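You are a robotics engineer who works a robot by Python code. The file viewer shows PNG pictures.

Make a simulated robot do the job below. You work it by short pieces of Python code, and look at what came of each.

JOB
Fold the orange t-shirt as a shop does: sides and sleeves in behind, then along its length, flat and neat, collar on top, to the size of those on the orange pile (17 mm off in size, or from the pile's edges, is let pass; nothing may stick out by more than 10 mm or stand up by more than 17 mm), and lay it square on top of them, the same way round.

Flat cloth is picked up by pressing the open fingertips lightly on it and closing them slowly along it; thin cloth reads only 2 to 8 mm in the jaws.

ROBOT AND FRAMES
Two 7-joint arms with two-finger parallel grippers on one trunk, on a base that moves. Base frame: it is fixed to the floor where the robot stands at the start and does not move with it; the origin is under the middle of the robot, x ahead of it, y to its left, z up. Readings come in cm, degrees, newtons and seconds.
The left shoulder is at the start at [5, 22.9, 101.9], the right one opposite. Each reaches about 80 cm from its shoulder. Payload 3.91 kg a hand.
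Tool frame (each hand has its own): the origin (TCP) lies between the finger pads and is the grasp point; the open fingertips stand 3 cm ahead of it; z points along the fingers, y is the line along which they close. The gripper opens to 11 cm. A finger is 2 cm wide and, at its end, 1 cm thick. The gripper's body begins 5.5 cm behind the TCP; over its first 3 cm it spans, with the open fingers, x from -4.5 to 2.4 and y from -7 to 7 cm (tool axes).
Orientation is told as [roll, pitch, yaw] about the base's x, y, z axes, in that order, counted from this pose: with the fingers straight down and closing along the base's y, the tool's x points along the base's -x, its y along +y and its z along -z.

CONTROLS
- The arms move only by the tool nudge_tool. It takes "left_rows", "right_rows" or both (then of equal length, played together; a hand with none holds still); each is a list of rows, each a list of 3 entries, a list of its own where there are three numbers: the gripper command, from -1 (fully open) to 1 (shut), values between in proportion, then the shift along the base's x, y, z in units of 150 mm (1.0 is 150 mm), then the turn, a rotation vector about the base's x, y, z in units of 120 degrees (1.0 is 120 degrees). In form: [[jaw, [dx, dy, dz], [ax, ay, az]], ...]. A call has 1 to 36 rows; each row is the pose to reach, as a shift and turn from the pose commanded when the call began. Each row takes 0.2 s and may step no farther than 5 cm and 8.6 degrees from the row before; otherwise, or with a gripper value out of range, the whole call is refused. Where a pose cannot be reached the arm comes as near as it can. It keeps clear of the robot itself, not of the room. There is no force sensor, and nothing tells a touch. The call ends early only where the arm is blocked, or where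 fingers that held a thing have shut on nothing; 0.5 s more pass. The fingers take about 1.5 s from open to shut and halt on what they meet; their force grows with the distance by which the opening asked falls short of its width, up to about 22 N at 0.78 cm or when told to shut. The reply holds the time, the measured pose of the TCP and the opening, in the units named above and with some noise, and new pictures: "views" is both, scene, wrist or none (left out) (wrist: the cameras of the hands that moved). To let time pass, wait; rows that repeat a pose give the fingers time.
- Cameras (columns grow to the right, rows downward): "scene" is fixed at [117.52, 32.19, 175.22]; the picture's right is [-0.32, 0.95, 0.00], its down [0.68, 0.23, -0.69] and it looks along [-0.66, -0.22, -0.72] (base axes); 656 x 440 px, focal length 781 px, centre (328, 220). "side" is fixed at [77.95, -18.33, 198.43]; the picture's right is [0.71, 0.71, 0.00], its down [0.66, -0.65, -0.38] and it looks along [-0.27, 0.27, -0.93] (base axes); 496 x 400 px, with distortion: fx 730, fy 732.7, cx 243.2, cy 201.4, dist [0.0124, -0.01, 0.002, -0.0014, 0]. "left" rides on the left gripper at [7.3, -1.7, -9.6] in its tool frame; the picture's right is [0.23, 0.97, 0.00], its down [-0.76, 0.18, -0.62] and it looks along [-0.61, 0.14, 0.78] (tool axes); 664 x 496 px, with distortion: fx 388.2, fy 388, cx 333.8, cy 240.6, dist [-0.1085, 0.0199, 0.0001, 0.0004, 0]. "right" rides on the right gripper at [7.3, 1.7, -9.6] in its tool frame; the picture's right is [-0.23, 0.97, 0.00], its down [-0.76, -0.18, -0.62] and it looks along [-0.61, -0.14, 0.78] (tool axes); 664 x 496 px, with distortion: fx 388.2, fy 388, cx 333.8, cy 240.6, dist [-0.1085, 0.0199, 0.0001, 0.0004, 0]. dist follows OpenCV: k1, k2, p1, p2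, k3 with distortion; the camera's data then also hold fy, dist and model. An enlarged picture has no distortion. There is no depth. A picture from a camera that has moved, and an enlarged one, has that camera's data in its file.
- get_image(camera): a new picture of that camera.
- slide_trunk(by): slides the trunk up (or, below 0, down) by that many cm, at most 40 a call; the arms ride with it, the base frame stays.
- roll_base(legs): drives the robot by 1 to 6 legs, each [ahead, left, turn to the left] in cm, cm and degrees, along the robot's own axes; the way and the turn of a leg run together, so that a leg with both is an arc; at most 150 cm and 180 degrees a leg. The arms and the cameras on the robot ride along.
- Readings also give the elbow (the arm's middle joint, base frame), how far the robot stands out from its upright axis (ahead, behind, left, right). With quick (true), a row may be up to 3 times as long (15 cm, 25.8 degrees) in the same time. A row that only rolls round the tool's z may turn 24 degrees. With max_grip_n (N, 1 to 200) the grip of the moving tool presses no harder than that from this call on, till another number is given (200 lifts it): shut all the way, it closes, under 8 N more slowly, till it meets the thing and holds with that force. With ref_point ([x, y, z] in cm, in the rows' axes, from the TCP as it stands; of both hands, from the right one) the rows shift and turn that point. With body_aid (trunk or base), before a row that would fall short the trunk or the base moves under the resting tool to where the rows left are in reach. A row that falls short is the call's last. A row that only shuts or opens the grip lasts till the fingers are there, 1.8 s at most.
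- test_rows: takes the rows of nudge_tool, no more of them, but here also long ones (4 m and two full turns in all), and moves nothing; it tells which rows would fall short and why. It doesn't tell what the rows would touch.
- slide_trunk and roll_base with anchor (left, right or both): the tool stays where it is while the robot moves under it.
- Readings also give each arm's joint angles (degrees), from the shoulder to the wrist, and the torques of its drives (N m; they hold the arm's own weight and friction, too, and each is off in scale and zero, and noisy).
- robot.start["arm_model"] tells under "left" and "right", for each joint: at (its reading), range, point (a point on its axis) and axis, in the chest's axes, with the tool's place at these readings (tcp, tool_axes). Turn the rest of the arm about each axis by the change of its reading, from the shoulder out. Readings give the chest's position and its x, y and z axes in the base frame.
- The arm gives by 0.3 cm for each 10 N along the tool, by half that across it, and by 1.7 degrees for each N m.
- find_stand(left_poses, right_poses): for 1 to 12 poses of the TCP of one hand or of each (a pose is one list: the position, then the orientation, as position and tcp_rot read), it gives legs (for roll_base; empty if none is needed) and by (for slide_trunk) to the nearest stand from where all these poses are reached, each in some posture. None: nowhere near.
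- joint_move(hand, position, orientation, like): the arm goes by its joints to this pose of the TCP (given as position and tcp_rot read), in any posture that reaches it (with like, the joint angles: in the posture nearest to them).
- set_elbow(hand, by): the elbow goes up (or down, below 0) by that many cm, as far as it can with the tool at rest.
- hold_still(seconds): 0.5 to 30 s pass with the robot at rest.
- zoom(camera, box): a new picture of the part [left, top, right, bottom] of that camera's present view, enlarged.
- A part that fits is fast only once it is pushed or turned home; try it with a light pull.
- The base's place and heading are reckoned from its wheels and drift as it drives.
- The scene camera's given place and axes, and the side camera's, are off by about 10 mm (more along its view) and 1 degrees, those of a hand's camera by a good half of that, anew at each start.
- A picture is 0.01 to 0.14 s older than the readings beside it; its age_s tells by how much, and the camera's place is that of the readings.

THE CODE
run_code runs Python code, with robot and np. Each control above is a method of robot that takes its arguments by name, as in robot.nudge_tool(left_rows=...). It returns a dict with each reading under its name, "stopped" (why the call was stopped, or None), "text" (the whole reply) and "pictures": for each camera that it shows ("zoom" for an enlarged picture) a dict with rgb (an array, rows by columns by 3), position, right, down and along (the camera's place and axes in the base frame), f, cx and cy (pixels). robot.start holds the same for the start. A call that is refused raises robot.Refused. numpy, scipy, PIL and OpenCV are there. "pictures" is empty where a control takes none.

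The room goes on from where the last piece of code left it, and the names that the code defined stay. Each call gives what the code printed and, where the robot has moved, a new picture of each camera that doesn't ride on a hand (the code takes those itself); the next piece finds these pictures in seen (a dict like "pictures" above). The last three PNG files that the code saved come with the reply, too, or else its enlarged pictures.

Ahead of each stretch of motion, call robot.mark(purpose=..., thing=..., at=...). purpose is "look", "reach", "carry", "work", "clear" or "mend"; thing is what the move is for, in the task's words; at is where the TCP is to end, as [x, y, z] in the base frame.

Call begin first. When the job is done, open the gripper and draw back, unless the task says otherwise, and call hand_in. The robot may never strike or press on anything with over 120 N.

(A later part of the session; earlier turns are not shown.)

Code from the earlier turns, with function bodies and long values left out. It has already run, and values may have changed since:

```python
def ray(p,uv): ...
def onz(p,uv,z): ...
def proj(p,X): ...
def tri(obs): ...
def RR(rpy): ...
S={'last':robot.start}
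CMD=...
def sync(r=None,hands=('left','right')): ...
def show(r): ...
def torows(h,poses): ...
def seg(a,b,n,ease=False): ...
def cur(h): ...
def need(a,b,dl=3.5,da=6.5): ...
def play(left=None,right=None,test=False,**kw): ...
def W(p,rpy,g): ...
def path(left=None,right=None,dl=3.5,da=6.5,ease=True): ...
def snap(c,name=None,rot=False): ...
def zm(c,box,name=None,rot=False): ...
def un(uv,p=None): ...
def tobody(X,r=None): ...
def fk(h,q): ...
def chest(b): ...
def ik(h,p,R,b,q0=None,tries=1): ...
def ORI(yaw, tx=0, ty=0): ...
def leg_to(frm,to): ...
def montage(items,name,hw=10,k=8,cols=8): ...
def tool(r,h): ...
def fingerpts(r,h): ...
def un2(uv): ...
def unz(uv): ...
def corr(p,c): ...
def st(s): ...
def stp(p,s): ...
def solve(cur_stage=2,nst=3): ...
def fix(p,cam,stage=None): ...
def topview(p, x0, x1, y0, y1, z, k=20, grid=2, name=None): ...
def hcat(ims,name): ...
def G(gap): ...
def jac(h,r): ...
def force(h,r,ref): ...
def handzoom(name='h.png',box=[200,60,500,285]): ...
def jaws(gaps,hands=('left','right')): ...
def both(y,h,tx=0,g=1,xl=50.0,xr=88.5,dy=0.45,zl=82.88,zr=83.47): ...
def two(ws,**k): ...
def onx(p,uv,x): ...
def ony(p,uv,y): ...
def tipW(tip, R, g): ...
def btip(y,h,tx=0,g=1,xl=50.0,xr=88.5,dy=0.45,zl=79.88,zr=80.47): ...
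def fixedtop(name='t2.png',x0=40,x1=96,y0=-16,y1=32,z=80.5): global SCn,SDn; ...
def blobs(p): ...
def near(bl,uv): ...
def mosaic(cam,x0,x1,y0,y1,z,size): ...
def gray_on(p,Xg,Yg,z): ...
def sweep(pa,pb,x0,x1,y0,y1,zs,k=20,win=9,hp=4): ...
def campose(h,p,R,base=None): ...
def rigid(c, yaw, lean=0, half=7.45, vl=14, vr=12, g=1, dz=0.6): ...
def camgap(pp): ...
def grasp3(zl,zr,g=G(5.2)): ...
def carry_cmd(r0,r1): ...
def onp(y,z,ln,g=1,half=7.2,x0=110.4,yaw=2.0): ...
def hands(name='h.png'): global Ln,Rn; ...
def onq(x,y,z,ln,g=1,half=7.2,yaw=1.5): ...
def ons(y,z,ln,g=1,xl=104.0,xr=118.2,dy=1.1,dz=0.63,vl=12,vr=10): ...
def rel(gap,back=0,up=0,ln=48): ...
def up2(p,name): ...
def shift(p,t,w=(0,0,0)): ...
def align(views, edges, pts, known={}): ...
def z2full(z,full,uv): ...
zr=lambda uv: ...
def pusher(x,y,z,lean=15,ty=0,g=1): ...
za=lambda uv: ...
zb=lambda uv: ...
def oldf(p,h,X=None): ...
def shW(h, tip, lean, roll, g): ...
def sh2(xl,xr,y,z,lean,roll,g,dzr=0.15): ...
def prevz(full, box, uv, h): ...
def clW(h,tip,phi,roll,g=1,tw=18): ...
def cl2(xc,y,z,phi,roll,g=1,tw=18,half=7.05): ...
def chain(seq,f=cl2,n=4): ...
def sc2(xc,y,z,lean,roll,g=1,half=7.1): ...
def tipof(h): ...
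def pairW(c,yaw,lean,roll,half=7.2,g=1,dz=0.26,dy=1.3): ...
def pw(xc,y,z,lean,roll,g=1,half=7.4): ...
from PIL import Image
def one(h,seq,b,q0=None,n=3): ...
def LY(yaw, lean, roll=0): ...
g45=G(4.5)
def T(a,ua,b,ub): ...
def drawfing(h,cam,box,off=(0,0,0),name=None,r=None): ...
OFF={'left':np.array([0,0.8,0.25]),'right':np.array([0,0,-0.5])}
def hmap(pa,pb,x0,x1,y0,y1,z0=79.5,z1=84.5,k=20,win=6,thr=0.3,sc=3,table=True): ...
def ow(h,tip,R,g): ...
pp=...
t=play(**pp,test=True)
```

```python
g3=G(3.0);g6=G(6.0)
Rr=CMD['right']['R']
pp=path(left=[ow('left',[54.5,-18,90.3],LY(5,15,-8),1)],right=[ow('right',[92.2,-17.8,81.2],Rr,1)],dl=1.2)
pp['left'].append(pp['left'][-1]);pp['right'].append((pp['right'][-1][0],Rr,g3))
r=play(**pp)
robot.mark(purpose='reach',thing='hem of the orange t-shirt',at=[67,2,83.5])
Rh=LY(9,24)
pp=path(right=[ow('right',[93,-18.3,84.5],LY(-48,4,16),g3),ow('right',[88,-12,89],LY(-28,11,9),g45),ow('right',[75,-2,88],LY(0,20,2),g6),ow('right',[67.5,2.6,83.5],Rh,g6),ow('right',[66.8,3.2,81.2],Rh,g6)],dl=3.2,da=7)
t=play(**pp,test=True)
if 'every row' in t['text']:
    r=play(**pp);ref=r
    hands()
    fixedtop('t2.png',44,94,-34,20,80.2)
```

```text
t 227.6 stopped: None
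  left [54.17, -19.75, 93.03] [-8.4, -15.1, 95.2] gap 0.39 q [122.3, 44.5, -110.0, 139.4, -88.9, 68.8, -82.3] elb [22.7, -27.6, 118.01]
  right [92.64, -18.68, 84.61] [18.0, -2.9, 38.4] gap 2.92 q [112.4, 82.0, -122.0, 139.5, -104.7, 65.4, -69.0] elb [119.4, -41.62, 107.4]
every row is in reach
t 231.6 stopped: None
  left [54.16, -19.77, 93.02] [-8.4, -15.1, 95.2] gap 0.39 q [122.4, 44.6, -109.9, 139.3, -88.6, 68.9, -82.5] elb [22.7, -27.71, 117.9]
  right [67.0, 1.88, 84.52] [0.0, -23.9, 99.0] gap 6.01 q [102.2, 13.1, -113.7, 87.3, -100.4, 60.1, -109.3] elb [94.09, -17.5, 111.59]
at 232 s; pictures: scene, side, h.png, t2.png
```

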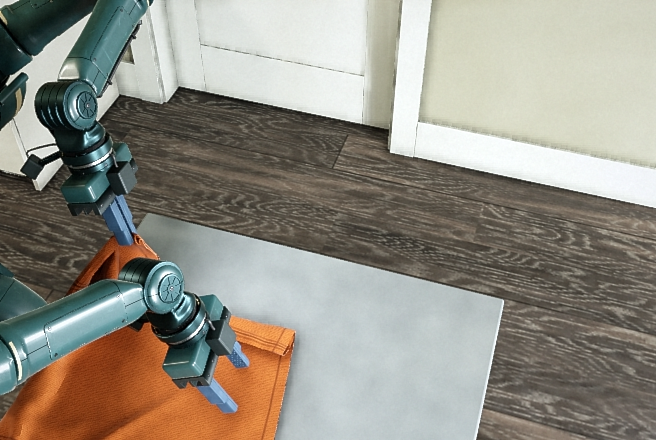

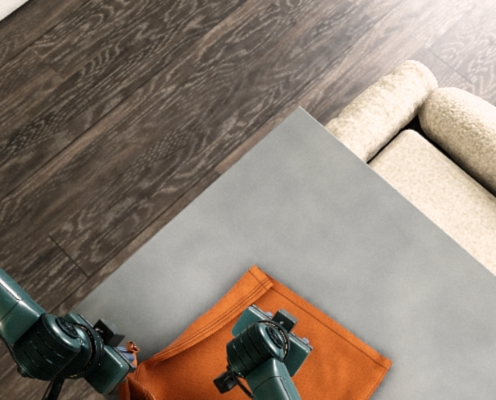

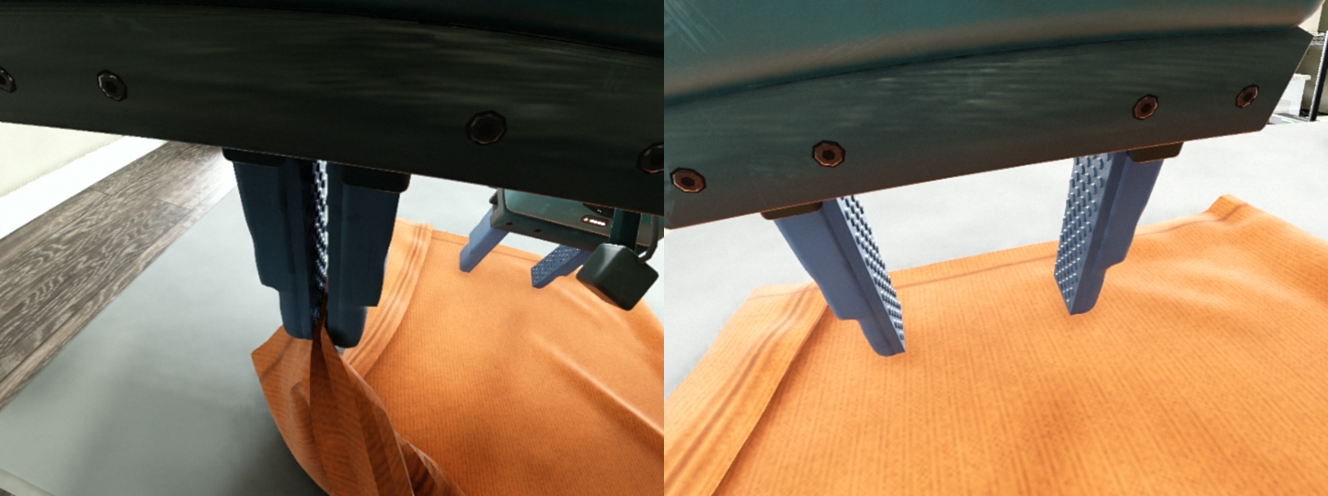

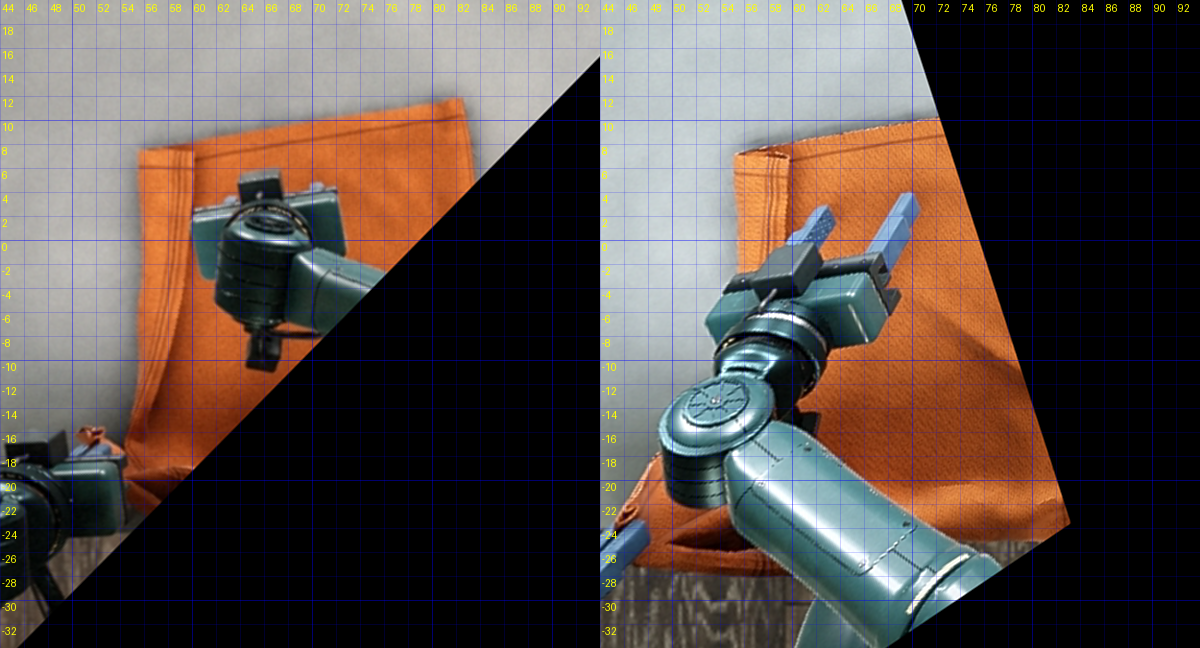

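```python
robot.mark(purpose='mend',thing='orange t-shirt: draw it fully onto the table',at=[68,13,83])
for z in(80.3,80.0,79.85,79.7):
    r=play(right=[ow('right',[66.8,3.2,z],Rh,g6)])
    f=force('right',r,ref);print(z,f)
    if abs(f[2])>4.5:break
zc=z
pp=path(right=[ow('right',[67.2,8.8,zc],LY(4,24),g6),ow('right',[67.9,14.4,zc],LY(0,24),g6)],left=[ow('left',[55.3,-16.8,90.8],LY(3,20,-6),1),ow('left',[56.5,-13,91],LY(0,30,-4),1)],dl=0.95)
t=play(**pp,test=True)
if 'every row' in t['text'] and abs(f[2])>3:
    r=play(**pp);print(force('right',r,ref))
    hands()
    fixedtop('t2.png',44,94,-30,24,80.2)
```

```text
t 232.4 stopped: None
  left [54.15, -19.77, 93.02] [-8.4, -15.1, 95.3] gap 0.39 q [122.4, 44.6, -109.9, 139.3, -88.6, 68.9, -82.5] elb [22.7, -27.71, 117.9]
  right [66.98, 1.91, 83.68] [0.1, -24.0, 99.0] gap 5.72 q [101.3, 12.9, -114.2, 87.0, -101.3, 59.3, -108.9] elb [94.0, -17.4, 111.11]
80.3 [-0.9  0.4  2.5]
t 233.3 stopped: None
  left [54.16, -19.79, 93.02] [-8.4, -15.1, 95.2] gap 0.39 q [122.4, 44.6, -109.9, 139.3, -88.6, 68.9, -82.5] elb [22.7, -27.71, 117.9]
  right [66.94, 1.94, 83.65] [0.2, -23.9, 99.0] gap 5.73 q [101.1, 12.9, -114.1, 86.8, -101.2, 59.3, -109.0] elb [94.0, -17.4, 111.11]
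80.0 [ 1.1 -1.8  7.8]
every row is in reach
t 236.2 stopped: None
  left [56.25, -15.48, 93.41] [-4.2, -30.2, 90.2] gap 0.37 q [122.7, 35.7, -112.6, 137.4, -105.5, 70.3, -76.4] elb [26.51, -25.32, 119.58]
  right [67.85, 13.04, 83.64] [0.3, -24.0, 90.2] gap 5.72 q [93.3, 1.2, -110.3, 49.0, -92.9, 60.9, -127.8] elb [87.61, -16.6, 107.08]
[-1.8 -0.5  3. ]
at 236 s; pictures: scene, side, h.png, t2.png
```

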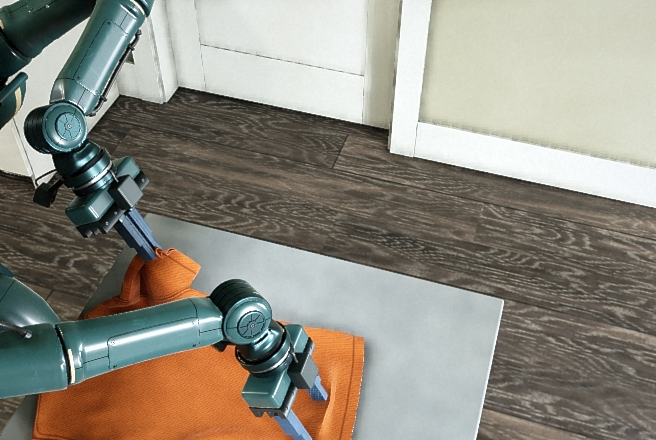

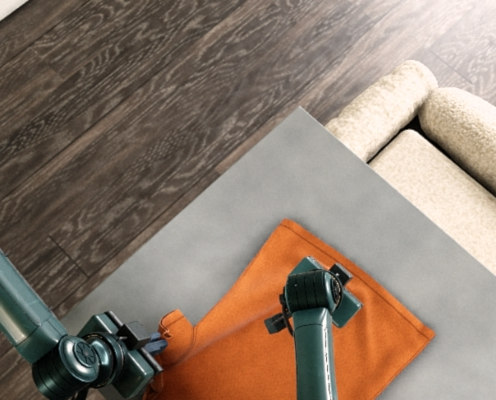

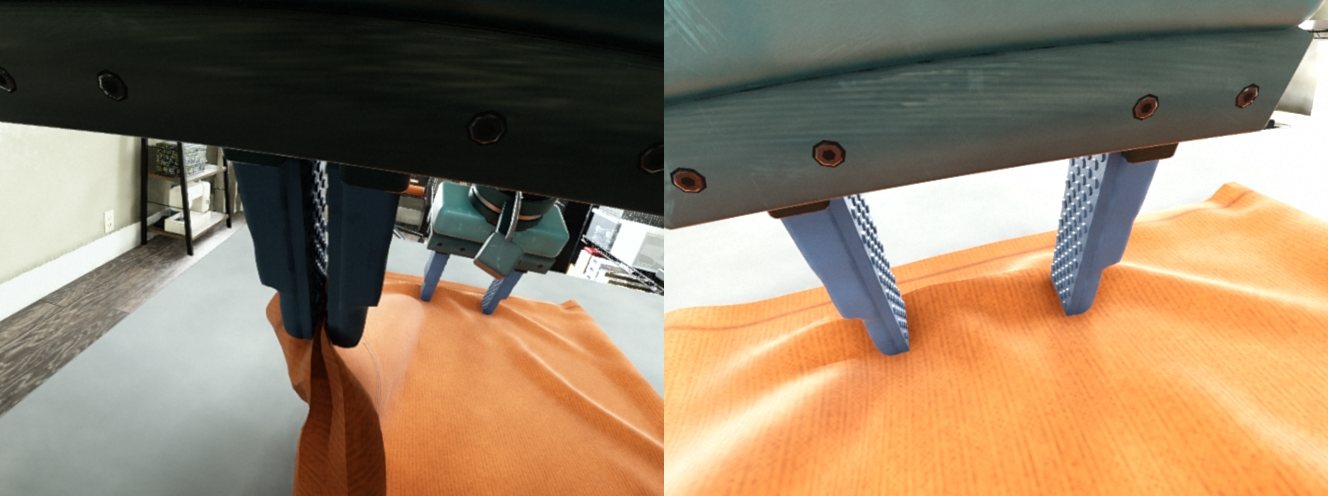

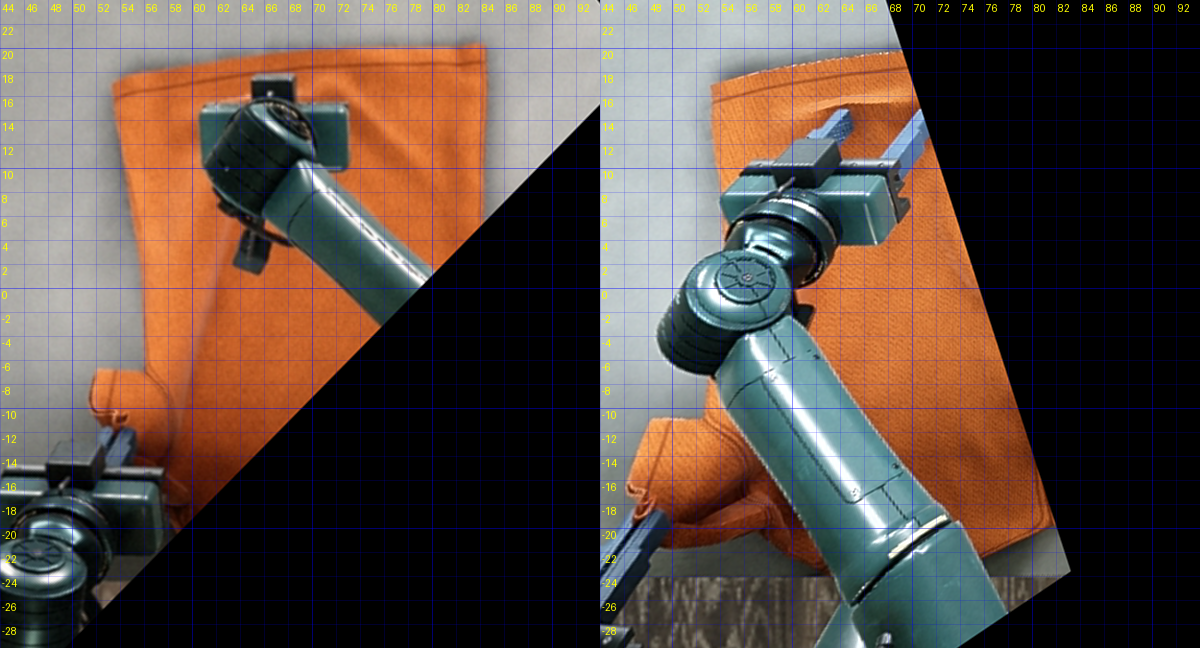

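```python
robot.mark(purpose='mend',thing='orange t-shirt: spread the left sleeve flat',at=[47,-13.5,84])
pp=path(left=[ow('left',[51.5,-12,87.5],LY(25,16,-12),1),ow('left',[47.8,-12.5,81.5],LY(50,3,-16),1)],dl=1.3,da=5)
t=play(**pp,test=True)
if 'every row' in t['text']:
    r=play(**pp)
    hands()
    fixedtop('t2.png',42,94,-30,24,80.2)
```

```text
every row is in reach
t 239.6 stopped: None
  left [47.37, -14.19, 84.21] [-16.4, -3.0, 140.2] gap 0.37 q [110.5, 56.3, -121.2, 130.7, -103.0, 60.2, -53.9] elb [18.31, -29.99, 111.51]
  right [67.85, 13.05, 83.64] [0.3, -24.1, 89.9] gap 5.72 q [93.4, 1.1, -110.4, 49.0, -93.1, 61.0, -127.4] elb [87.61, -16.6, 107.08]
at 240 s; pictures: scene, side, h.png, t2.png
```

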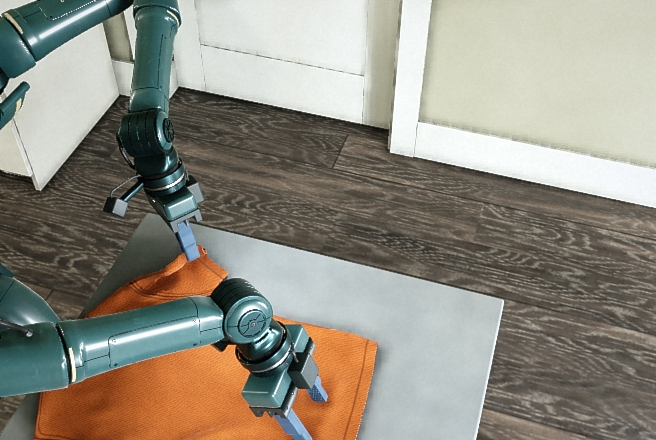

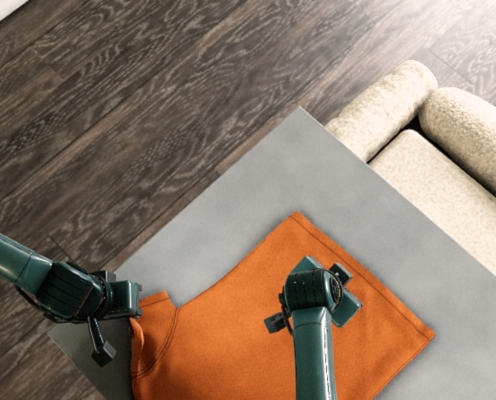

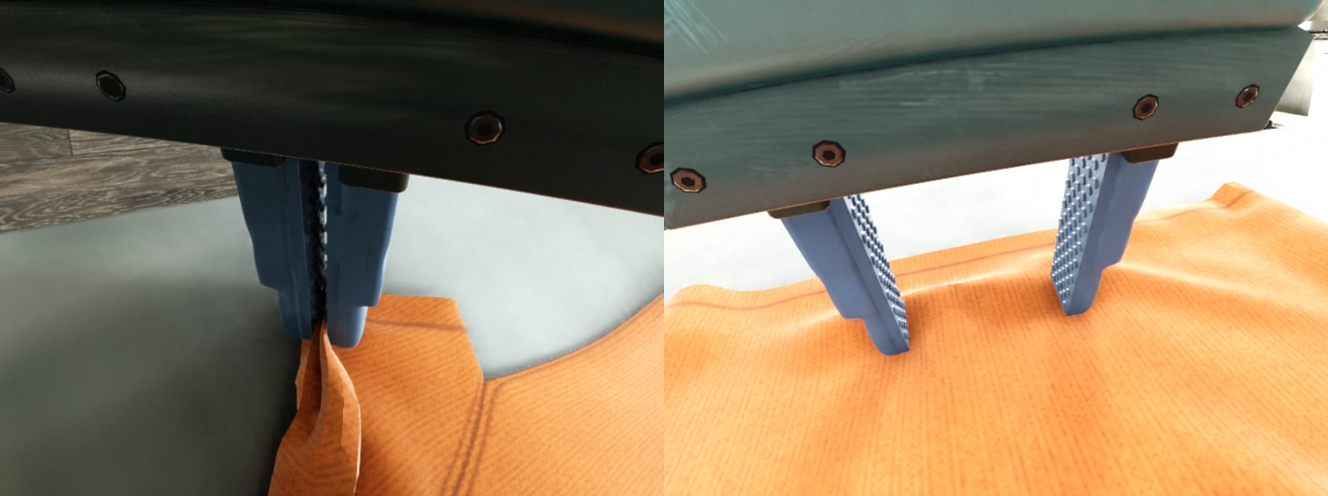

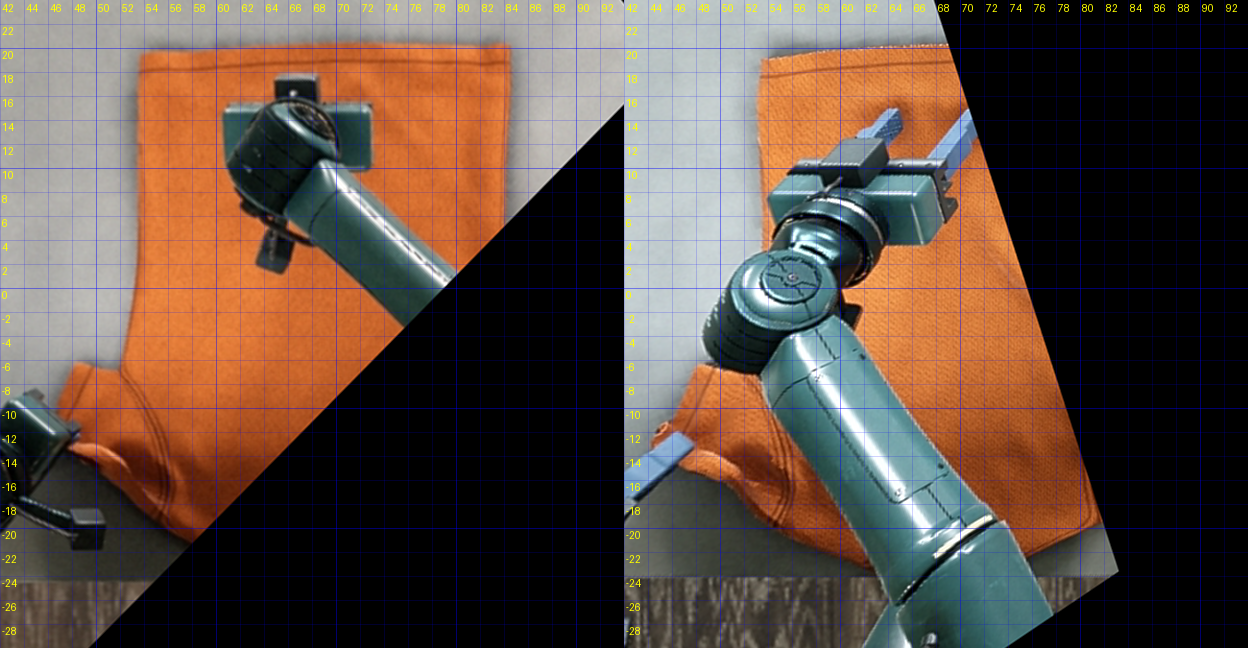

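```python
def armpts(h,q,b):
    c,C=chest(b);P_,R_,pts=fk(h,q);P=C@P_+c;Rw=C@R_
    pts=[C@np.array(p)+c for p in pts]
    return P,Rw,pts
def caps(h,q,b):
    P,Rw,pts=armpts(h,q,b);z=Rw[:,2];y=Rw[:,1];x=Rw[:,0]
    return [(pts[1],pts[3],6.5),(pts[3],pts[5],5.5),(pts[5],P-12*z,5.5),(P-8.5*z-5*y-1*x,P-8.5*z+5*y-1*x,4.2),(P-9.6*z+7.3*x,P-15*z+3*x,2.8),(P-9*z-5.5*x,P-12*z-5.5*x,2.5),(P+2*z,P-5*z,1.8)]
def sdist(a,b,c,d):
    s=np.linspace(0,1,9)[:,None];A=a+(b-a)*s;B=c+(d-c)*s
    return np.linalg.norm(A[:,None]-B[None],axis=2).min()
def clear(qa,qb,b):
    return round(min(sdist(a0,a1,b0,b1)-ra-rb for a0,a1,ra in caps('left',qa,b) for b0,b1,rb in caps('right',qb,b)),1)
def chk(ws,b,qa=None,qb=None,pr=True):
    qa=np.array(S['last']['left_joint angles']) if qa is None else qa;qb=np.array(S['last']['right_joint angles']) if qb is None else qb;out=[]
    for Lw,Rw in ws:
        qa,ea,la=ik('left',Lw[0],Lw[1],b,q0=qa);qb,eb,lb=ik('right',Rw[0],Rw[1],b,q0=qb);c=clear(qa,qb,b);out.append((ea,eb,c))
        if pr: print('  ',qa,ea,'|',qb,eb,'clear',c)
    return np.array(out),qa,qb
def leftfold(s,xm=60.0,lean=26):
    th=np.pi*s
    L=ow('left',[xm-12.2*np.cos(th),-12.5,81.5+9.8*np.sin(th)],LY(50-102*s,3+22*np.sin(th)+10*s,-16+16*s),1)
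    Rr=ow('right',[xm-3.9*np.cos(th),17.4,80.3+0.9*s+3.0*np.sin(th)],LY(0,lean,25*s),1)
    return L,Rr
for b in[(66,-46,90,106),(66,-47,100,106),(66,-48,110,106),(64,-48,110,106),(68,-48,118,106)]:
    print(b);chk([leftfold(s) for s in np.linspace(0,1,5)],b)
```

```text
(66, -46, 90, 106)
   [ 130.   50. -144.  141. -103.   48.  -43.] 1.1 | [  85.  -15.  -92.   38. -114.   70. -122.] 0.0 clear 11.0
   [ 152.   23. -144.  141.  -85.   40.  -61.] 2.86 | [  86.   -6.  -88.   50. -114.   69. -122.] 0.0 clear 9.3
   [ 160.    6. -135.  141.  -89.   29.  -63.] 1.56 | [  83.    3.  -83.   61. -114.   68. -123.] 0.0 clear 10.5
   [ 148.    0. -128.  133.  -96.   28.  -76.] 0.0 | [  79.   11.  -79.   67. -113.   64. -128.] 0.0 clear 10.0
   [ 126.   -3. -125.  117.  -80.   37. -123.] 0.0 | [  77.   16.  -79.   69. -108.   56. -133.] 0.0 clear 7.5
(66, -47, 100, 106)
   [ 104.   48. -113.  134. -105.   63.  -51.] 0.0 | [  96.    0. -114.   55.  -96.   63. -109.] 0.0 clear 12.3
   [ 110.   38. -104.  139. -105.   75.  -64.] 0.0 | [  97.    8. -110.   64.  -97.   60. -110.] 0.0 clear 13.0
   [ 112.   23.  -98.  136. -107.   75.  -75.] 0.0 | [  99.   17. -109.   73.  -97.   55. -112.] 0.0 clear 13.6
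   [ 106.   10.  -98.  124. -106.   68.  -98.] 0.0 | [  98.   26. -109.   78.  -96.   47. -116.] 0.0 clear 11.7
   [  98.    0. -103.  107.  -96.   67. -133.] 0.0 | [  95.   30. -109.   80.  -93.   39. -122.] 0.0 clear 9.4
(66, -48, 110, 106)
   [  98.   35. -106.  123. -102.   65.  -60.] 0.0 | [  97.   16. -114.   68. -101.   65. -102.] 0.0 clear 12.2
   [ 105.   27.  -99.  129. -105.   74.  -73.] 0.0 | [  99.   24. -110.   76. -102.   62. -104.] 0.0 clear 13.6
   [ 108.   15.  -96.  127. -108.   72.  -85.] 0.0 | [ 100.   33. -111.   83. -101.   56. -106.] 0.0 clear 14.5
   [ 104.    2.  -96.  115. -104.   66. -109.] 0.0 | [ 101.   41. -112.   88. -100.   48. -111.] 0.0 clear 10.7
   [  96.  -10. -101.   97.  -93.   67. -144.] 0.0 | [  98.   45. -113.   89.  -98.   39. -116.] 0.0 clear 9.6
(64, -48, 110, 106)
   [  97.   31. -105.  122. -102.   66.  -56.] 0.0 | [  98.   20. -115.   72. -102.   64. -101.] 0.0 clear 12.4
   [ 104.   23.  -97.  128. -105.   76.  -70.] 0.0 | [  99.   27. -111.   79. -103.   62. -104.] 0.0 clear 13.4
   [ 107.   11.  -94.  125. -108.   74.  -83.] 0.0 | [ 101.   36. -111.   86. -102.   56. -107.] 0.0 clear 13.9
   [ 104.   -2.  -96.  112. -104.   66. -107.] 0.0 | [ 100.   44. -112.   90. -100.   48. -113.] 0.0 clear 9.5
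   [  96.  -13. -100.   94.  -93.   67. -143.] 0.0 | [  98.   49. -113.   90.  -97.   39. -119.] 0.0 clear 9.9
(68, -48, 118, 106)
   [  99.   28. -107.  116.  -97.   61.  -69.] 0.0 | [ 100.   25. -117.   76. -102.   65.  -96.] 0.0 clear 11.9
   [ 106.   22. -100.  123. -103.   69.  -81.] 0.0 | [ 102.   33. -114.   83. -103.   62.  -98.] 0.0 clear 13.7
   [ 109.   12.  -97.  123. -106.   66.  -92.] 0.0 | [ 104.   42. -115.   90. -103.   56. -100.] 0.0 clear 14.5
   [ 104.   -2.  -96.  112. -101.   62. -116.] 0.0 | [ 104.   50. -116.   95. -104.   49. -105.] 0.0 clear 9.6
   [  96.  -14. -100.   94.  -91.   66. -151.] 0.0 | [ 101.   55. -117.   96. -103.   39. -109.] 0.0 clear 9.5
at 240 s; pictures: none, as the robot has not moved
```

```python
robot.mark(purpose='reach',thing='left hem corner of the orange t-shirt',at=[54.5,16,83])
g35=G(3.6)
r=play(**path(right=[ow('right',[69,13,87],LY(-10,25),g35)],dl=2.5))
r0=r
leg=leg_to(r0['robot x, y, heading'],(67,-49,104));print(leg)
r=robot.roll_base(legs=[leg],anchor='left');show(r);print(r['robot x, y, heading'],r['chest position'],r['stands out'])
if r['stopped']:print(r['text'])
sync();print(tipof('left'),tipof('right'))
hands()
fixedtop('t2.png',42,94,-30,24,80.2)
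hcat([drawfing('left','scene',[140,215,250,290],OFF['left']),drawfing('right','scene',[270,250,380,325],OFF['right'])],'z.png')
```

```text
t 241.1 stopped: None
  left [47.37, -14.17, 84.19] [-16.3, -3.0, 140.1] gap 0.37 q [110.6, 56.3, -121.2, 130.7, -102.9, 60.2, -53.9] elb [18.29, -30.01, 111.6]
  right [68.87, 11.63, 90.29] [-0.1, -25.0, 80.3] gap 3.55 q [101.5, 3.4, -109.8, 56.4, -92.6, 69.3, -114.8] elb [88.79, -17.0, 111.5]
[3.3841375731868686, -1.4760414635130854, 14.0]
t 243.8 stopped: None
  left [47.4, -14.16, 84.2] [-16.3, -3.2, 140.3] gap 0.37 q [107.7, 41.1, -117.0, 126.2, -100.0, 57.5, -57.4] elb [19.5, -31.7, 112.5]
  right [54.22, 13.95, 90.29] [0.0, -25.0, 94.4] gap 3.55 q [102.2, 3.1, -111.2, 56.3, -91.0, 68.5, -114.8] elb [80.5, -9.1, 111.79]
[67.07, -49.3, 104.1] [67.2, -49.09, 105.94] [67.0, 30.0, 49.0, 30.0]
[ 47.81417443 -13.4094942   81.32507381] [54.12273141 15.2141181  87.57107664]
at 244 s; pictures: scene, side, h.png, t2.png, z.png
```

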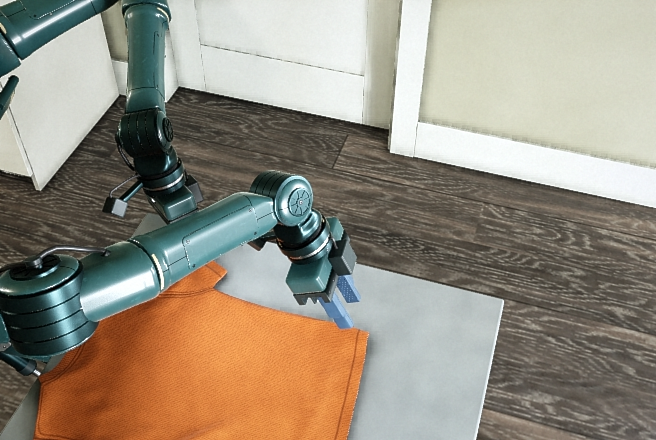

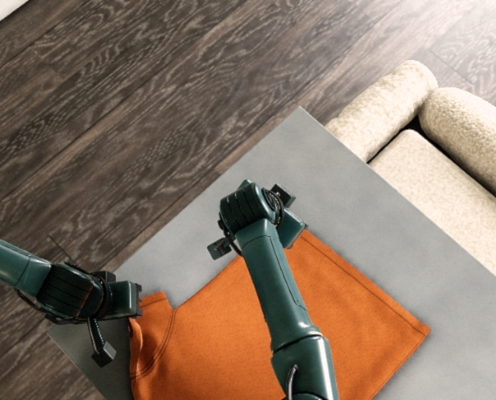

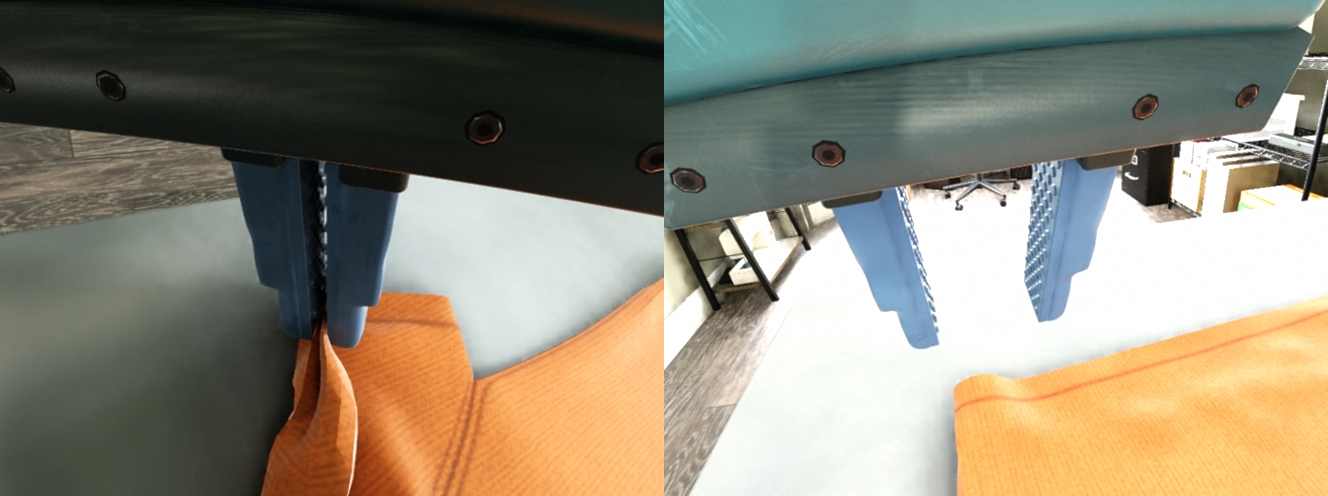

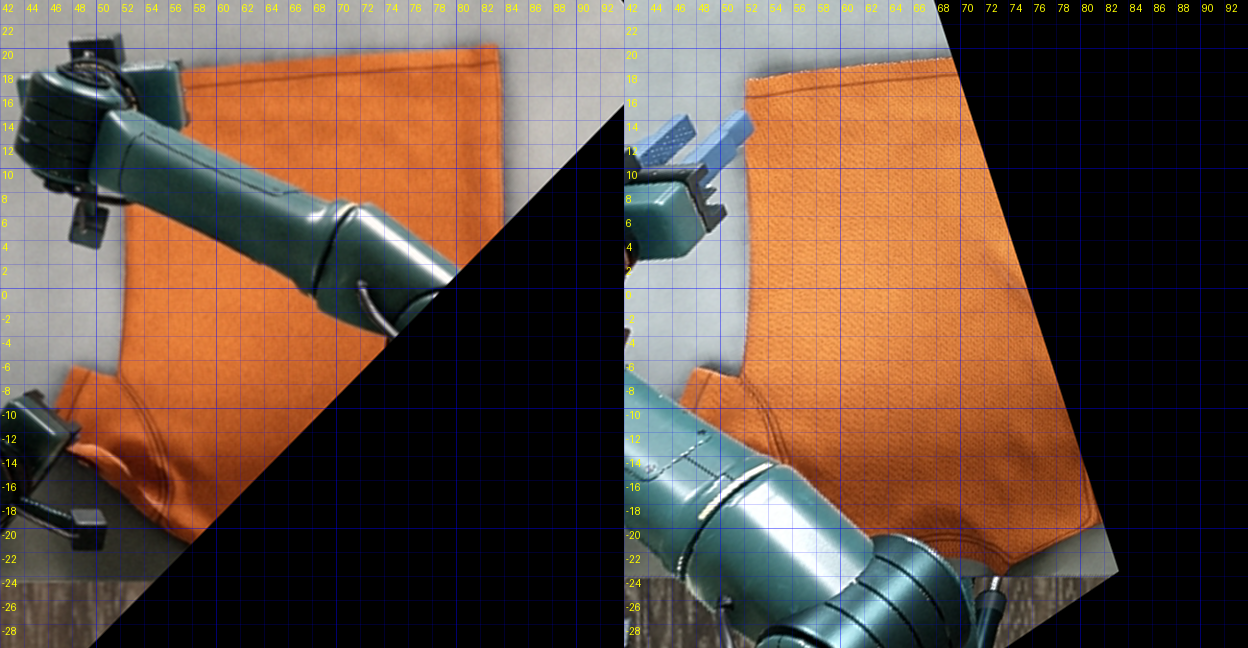

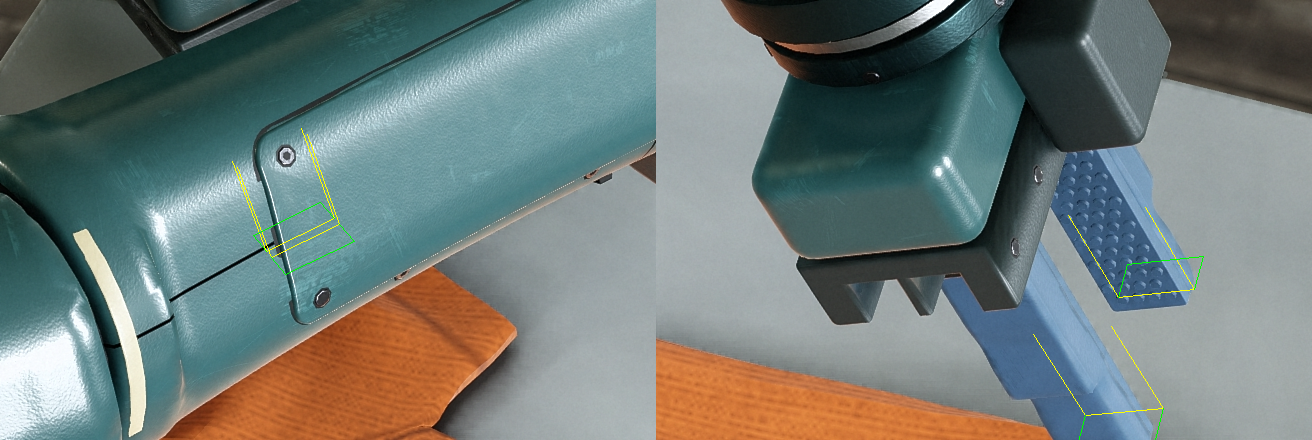

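```python
ZC=fix(zm('scene',[300,300,410,374],'z1.png'),'scene');ZD=fix(zm('scene',[10,310,204,440],'z2.png'),'scene')
ZR=fix(zm('right',[250,0,450,150],'z3.png',rot=True),'right')
hcat([Image.open('z1.png'),Image.open('z3.png')],'z.png')
hcat([topview(ZC,46,62,10,22,80.3,36,1),topview(ZR,46,62,10,22,80.8,36,1)],'t3.png')
topview(ZD,50,86,-28,-6,80.2,26,2,'t2.png')
```

```text
at 244 s; pictures: z.png, t3.png, t2.png
```

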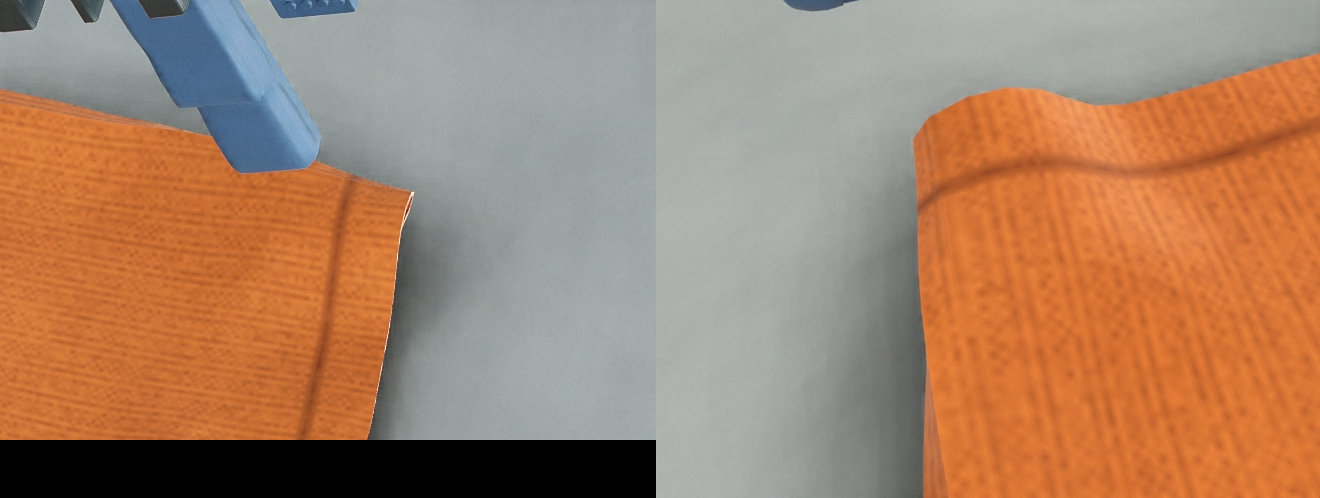

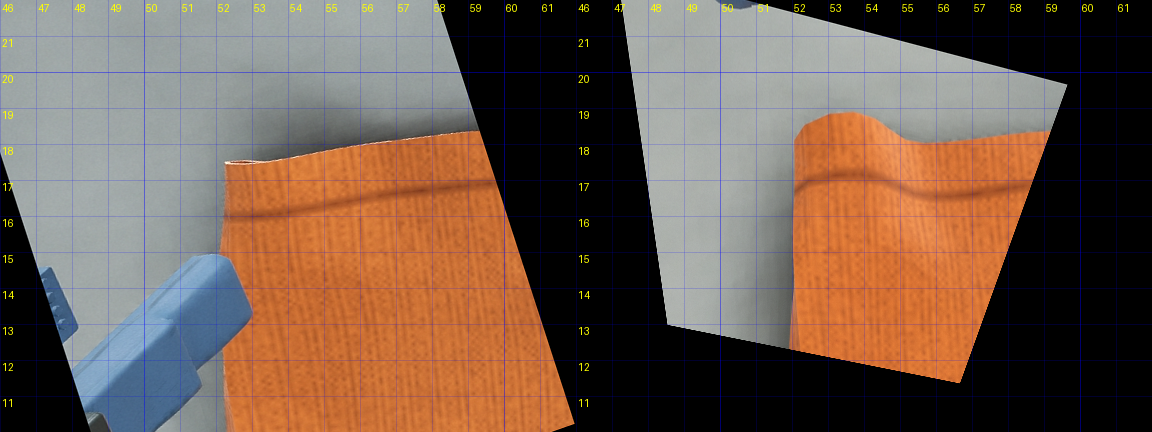

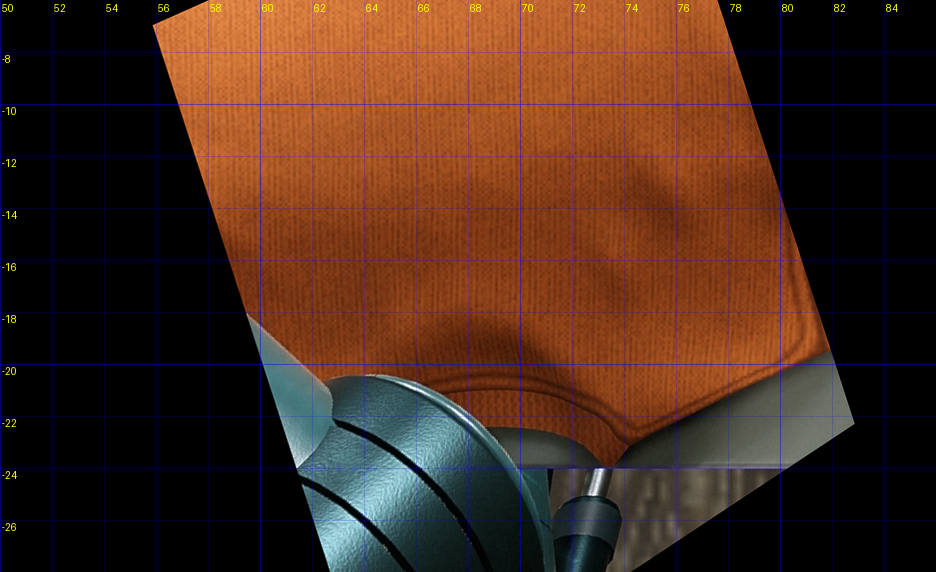

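```python
OFF['right']=np.array([0.45,0,-0.5])
Rh=LY(3,16);g44=G(4.4)
r=play(**path(right=[ow('right',[53.5,16.0,83],Rh,g44),ow('right',[53.4,16.0,81.0],Rh,g44)],dl=2));ref=r
for z in(80.4,80.2,80.05,79.9):
    r=play(right=[ow('right',[53.4,16.0,z],Rh,g44)])
    f=force('right',r,ref);print(z,f)
    if abs(f[2])>1.8:break
zc=z
ZR=zm('right',[164,50,494,297],'z3.png',rot=True)
hcat([drawfing('right','scene',[300,280,410,354],OFF['right']),Image.open('z3.png')],'z.png')
```

```text
t 245.2 stopped: None
  left [47.39, -14.17, 84.2] [-16.3, -3.2, 140.3] gap 0.37 q [107.7, 41.1, -117.0, 126.2, -100.0, 57.5, -57.4] elb [19.5, -31.7, 112.5]
  right [53.05, 15.13, 84.31] [-0.1, -16.0, 93.0] gap 4.35 q [91.8, -6.9, -108.7, 31.2, -85.2, 71.4, -129.2] elb [75.2, -10.41, 106.31]
t 245.9 stopped: None
  left [47.38, -14.17, 84.21] [-16.3, -3.2, 140.4] gap 0.37 q [107.7, 41.1, -117.0, 126.2, -100.0, 57.6, -57.4] elb [19.5, -31.7, 112.5]
  right [52.98, 15.18, 83.82] [-0.1, -16.0, 93.0] gap 4.35 q [91.1, -7.5, -108.8, 30.1, -85.4, 71.1, -129.6] elb [74.9, -10.48, 105.89]
80.4 [-0.5  0.2 -0.2]
t 246.4 stopped: None
  left [47.38, -14.18, 84.2] [-16.3, -3.2, 140.4] gap 0.37 q [107.7, 41.1, -117.0, 126.2, -100.0, 57.6, -57.4] elb [19.5, -31.7, 112.5]
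  right [52.99, 15.19, 83.64] [-0.1, -16.1, 93.0] gap 4.35 q [90.9, -7.5, -108.9, 30.1, -85.4, 70.9, -129.6] elb [74.9, -10.5, 105.82]
80.2 [ 0.6 -0.9  2.1]
at 246 s; pictures: scene, side, z3.png, z.png
```

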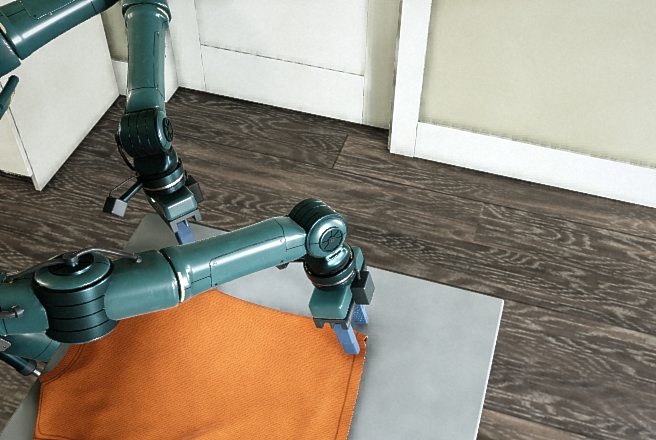

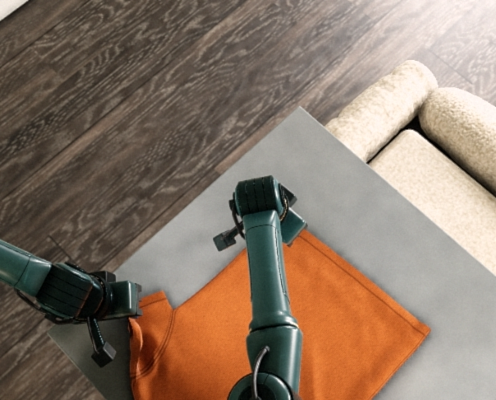

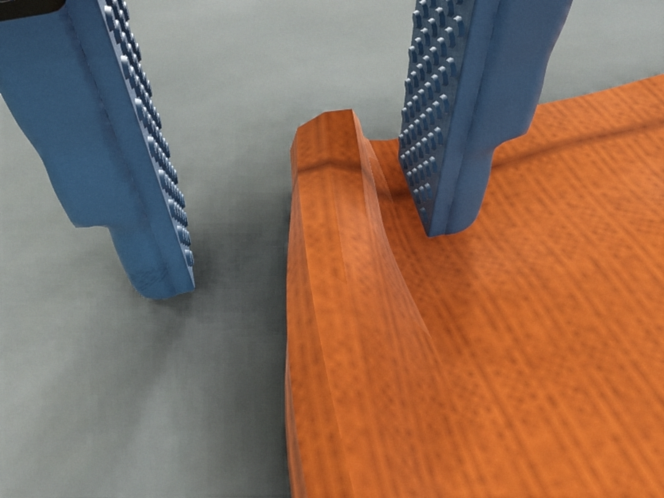

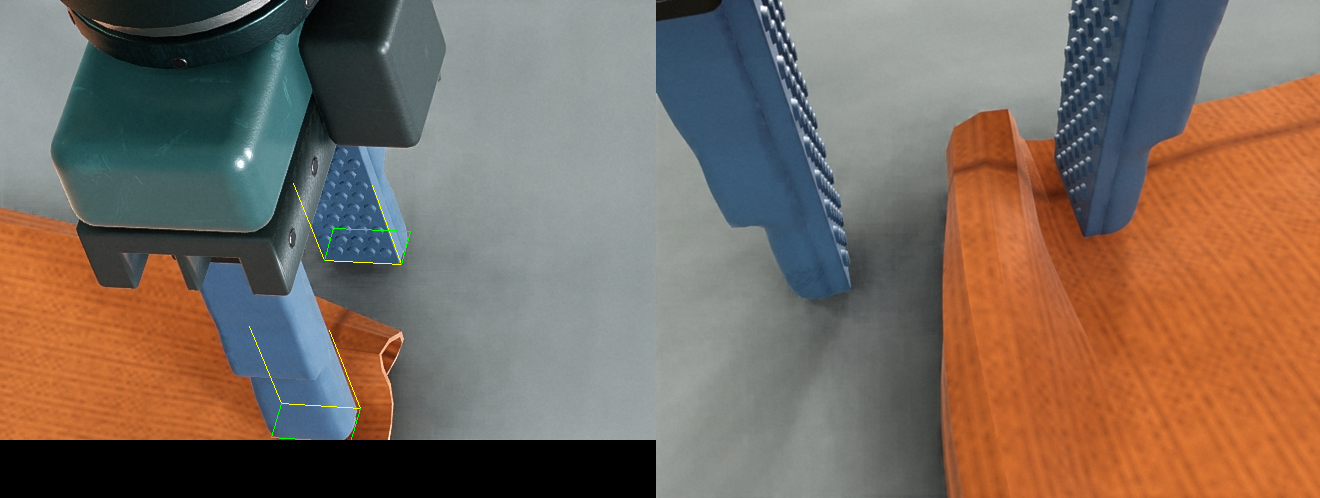

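```python
rows=[ow('right',[53.4+(4.4-g)/2*0.85,16.0+0.04*(4.4-g)/2,80.2],Rh,G(g)) for g in(3.8,3.2,2.6,2.0,1.4,0.8,0.3)]
rows.append((rows[-1][0],Rh,1))
r=play(right=rows);print(tipof('right')+OFF['right'])
ZR=zm('right',[164,50,494,297],'z3.png',rot=True)
hcat([drawfing('right','scene',[300,280,410,354],OFF['right']),Image.open('z3.png')],'z.png')
fixedtop('t2.png',42,94,-30,24,80.2)
```

```text
t 248.7 stopped: None
  left [47.38, -14.18, 84.21] [-16.3, -3.2, 140.3] gap 0.37 q [107.7, 41.1, -117.0, 126.2, -100.0, 57.6, -57.4] elb [19.5, -31.7, 112.5]
  right [54.72, 15.22, 83.66] [-0.1, -16.1, 93.1] gap 0.37 q [92.3, -2.6, -109.3, 37.8, -86.1, 70.1, -127.0] elb [77.41, -9.49, 106.5]
[55.1425 16.082  80.2   ]
at 249 s; pictures: scene, side, z3.png, z.png, t2.png
```

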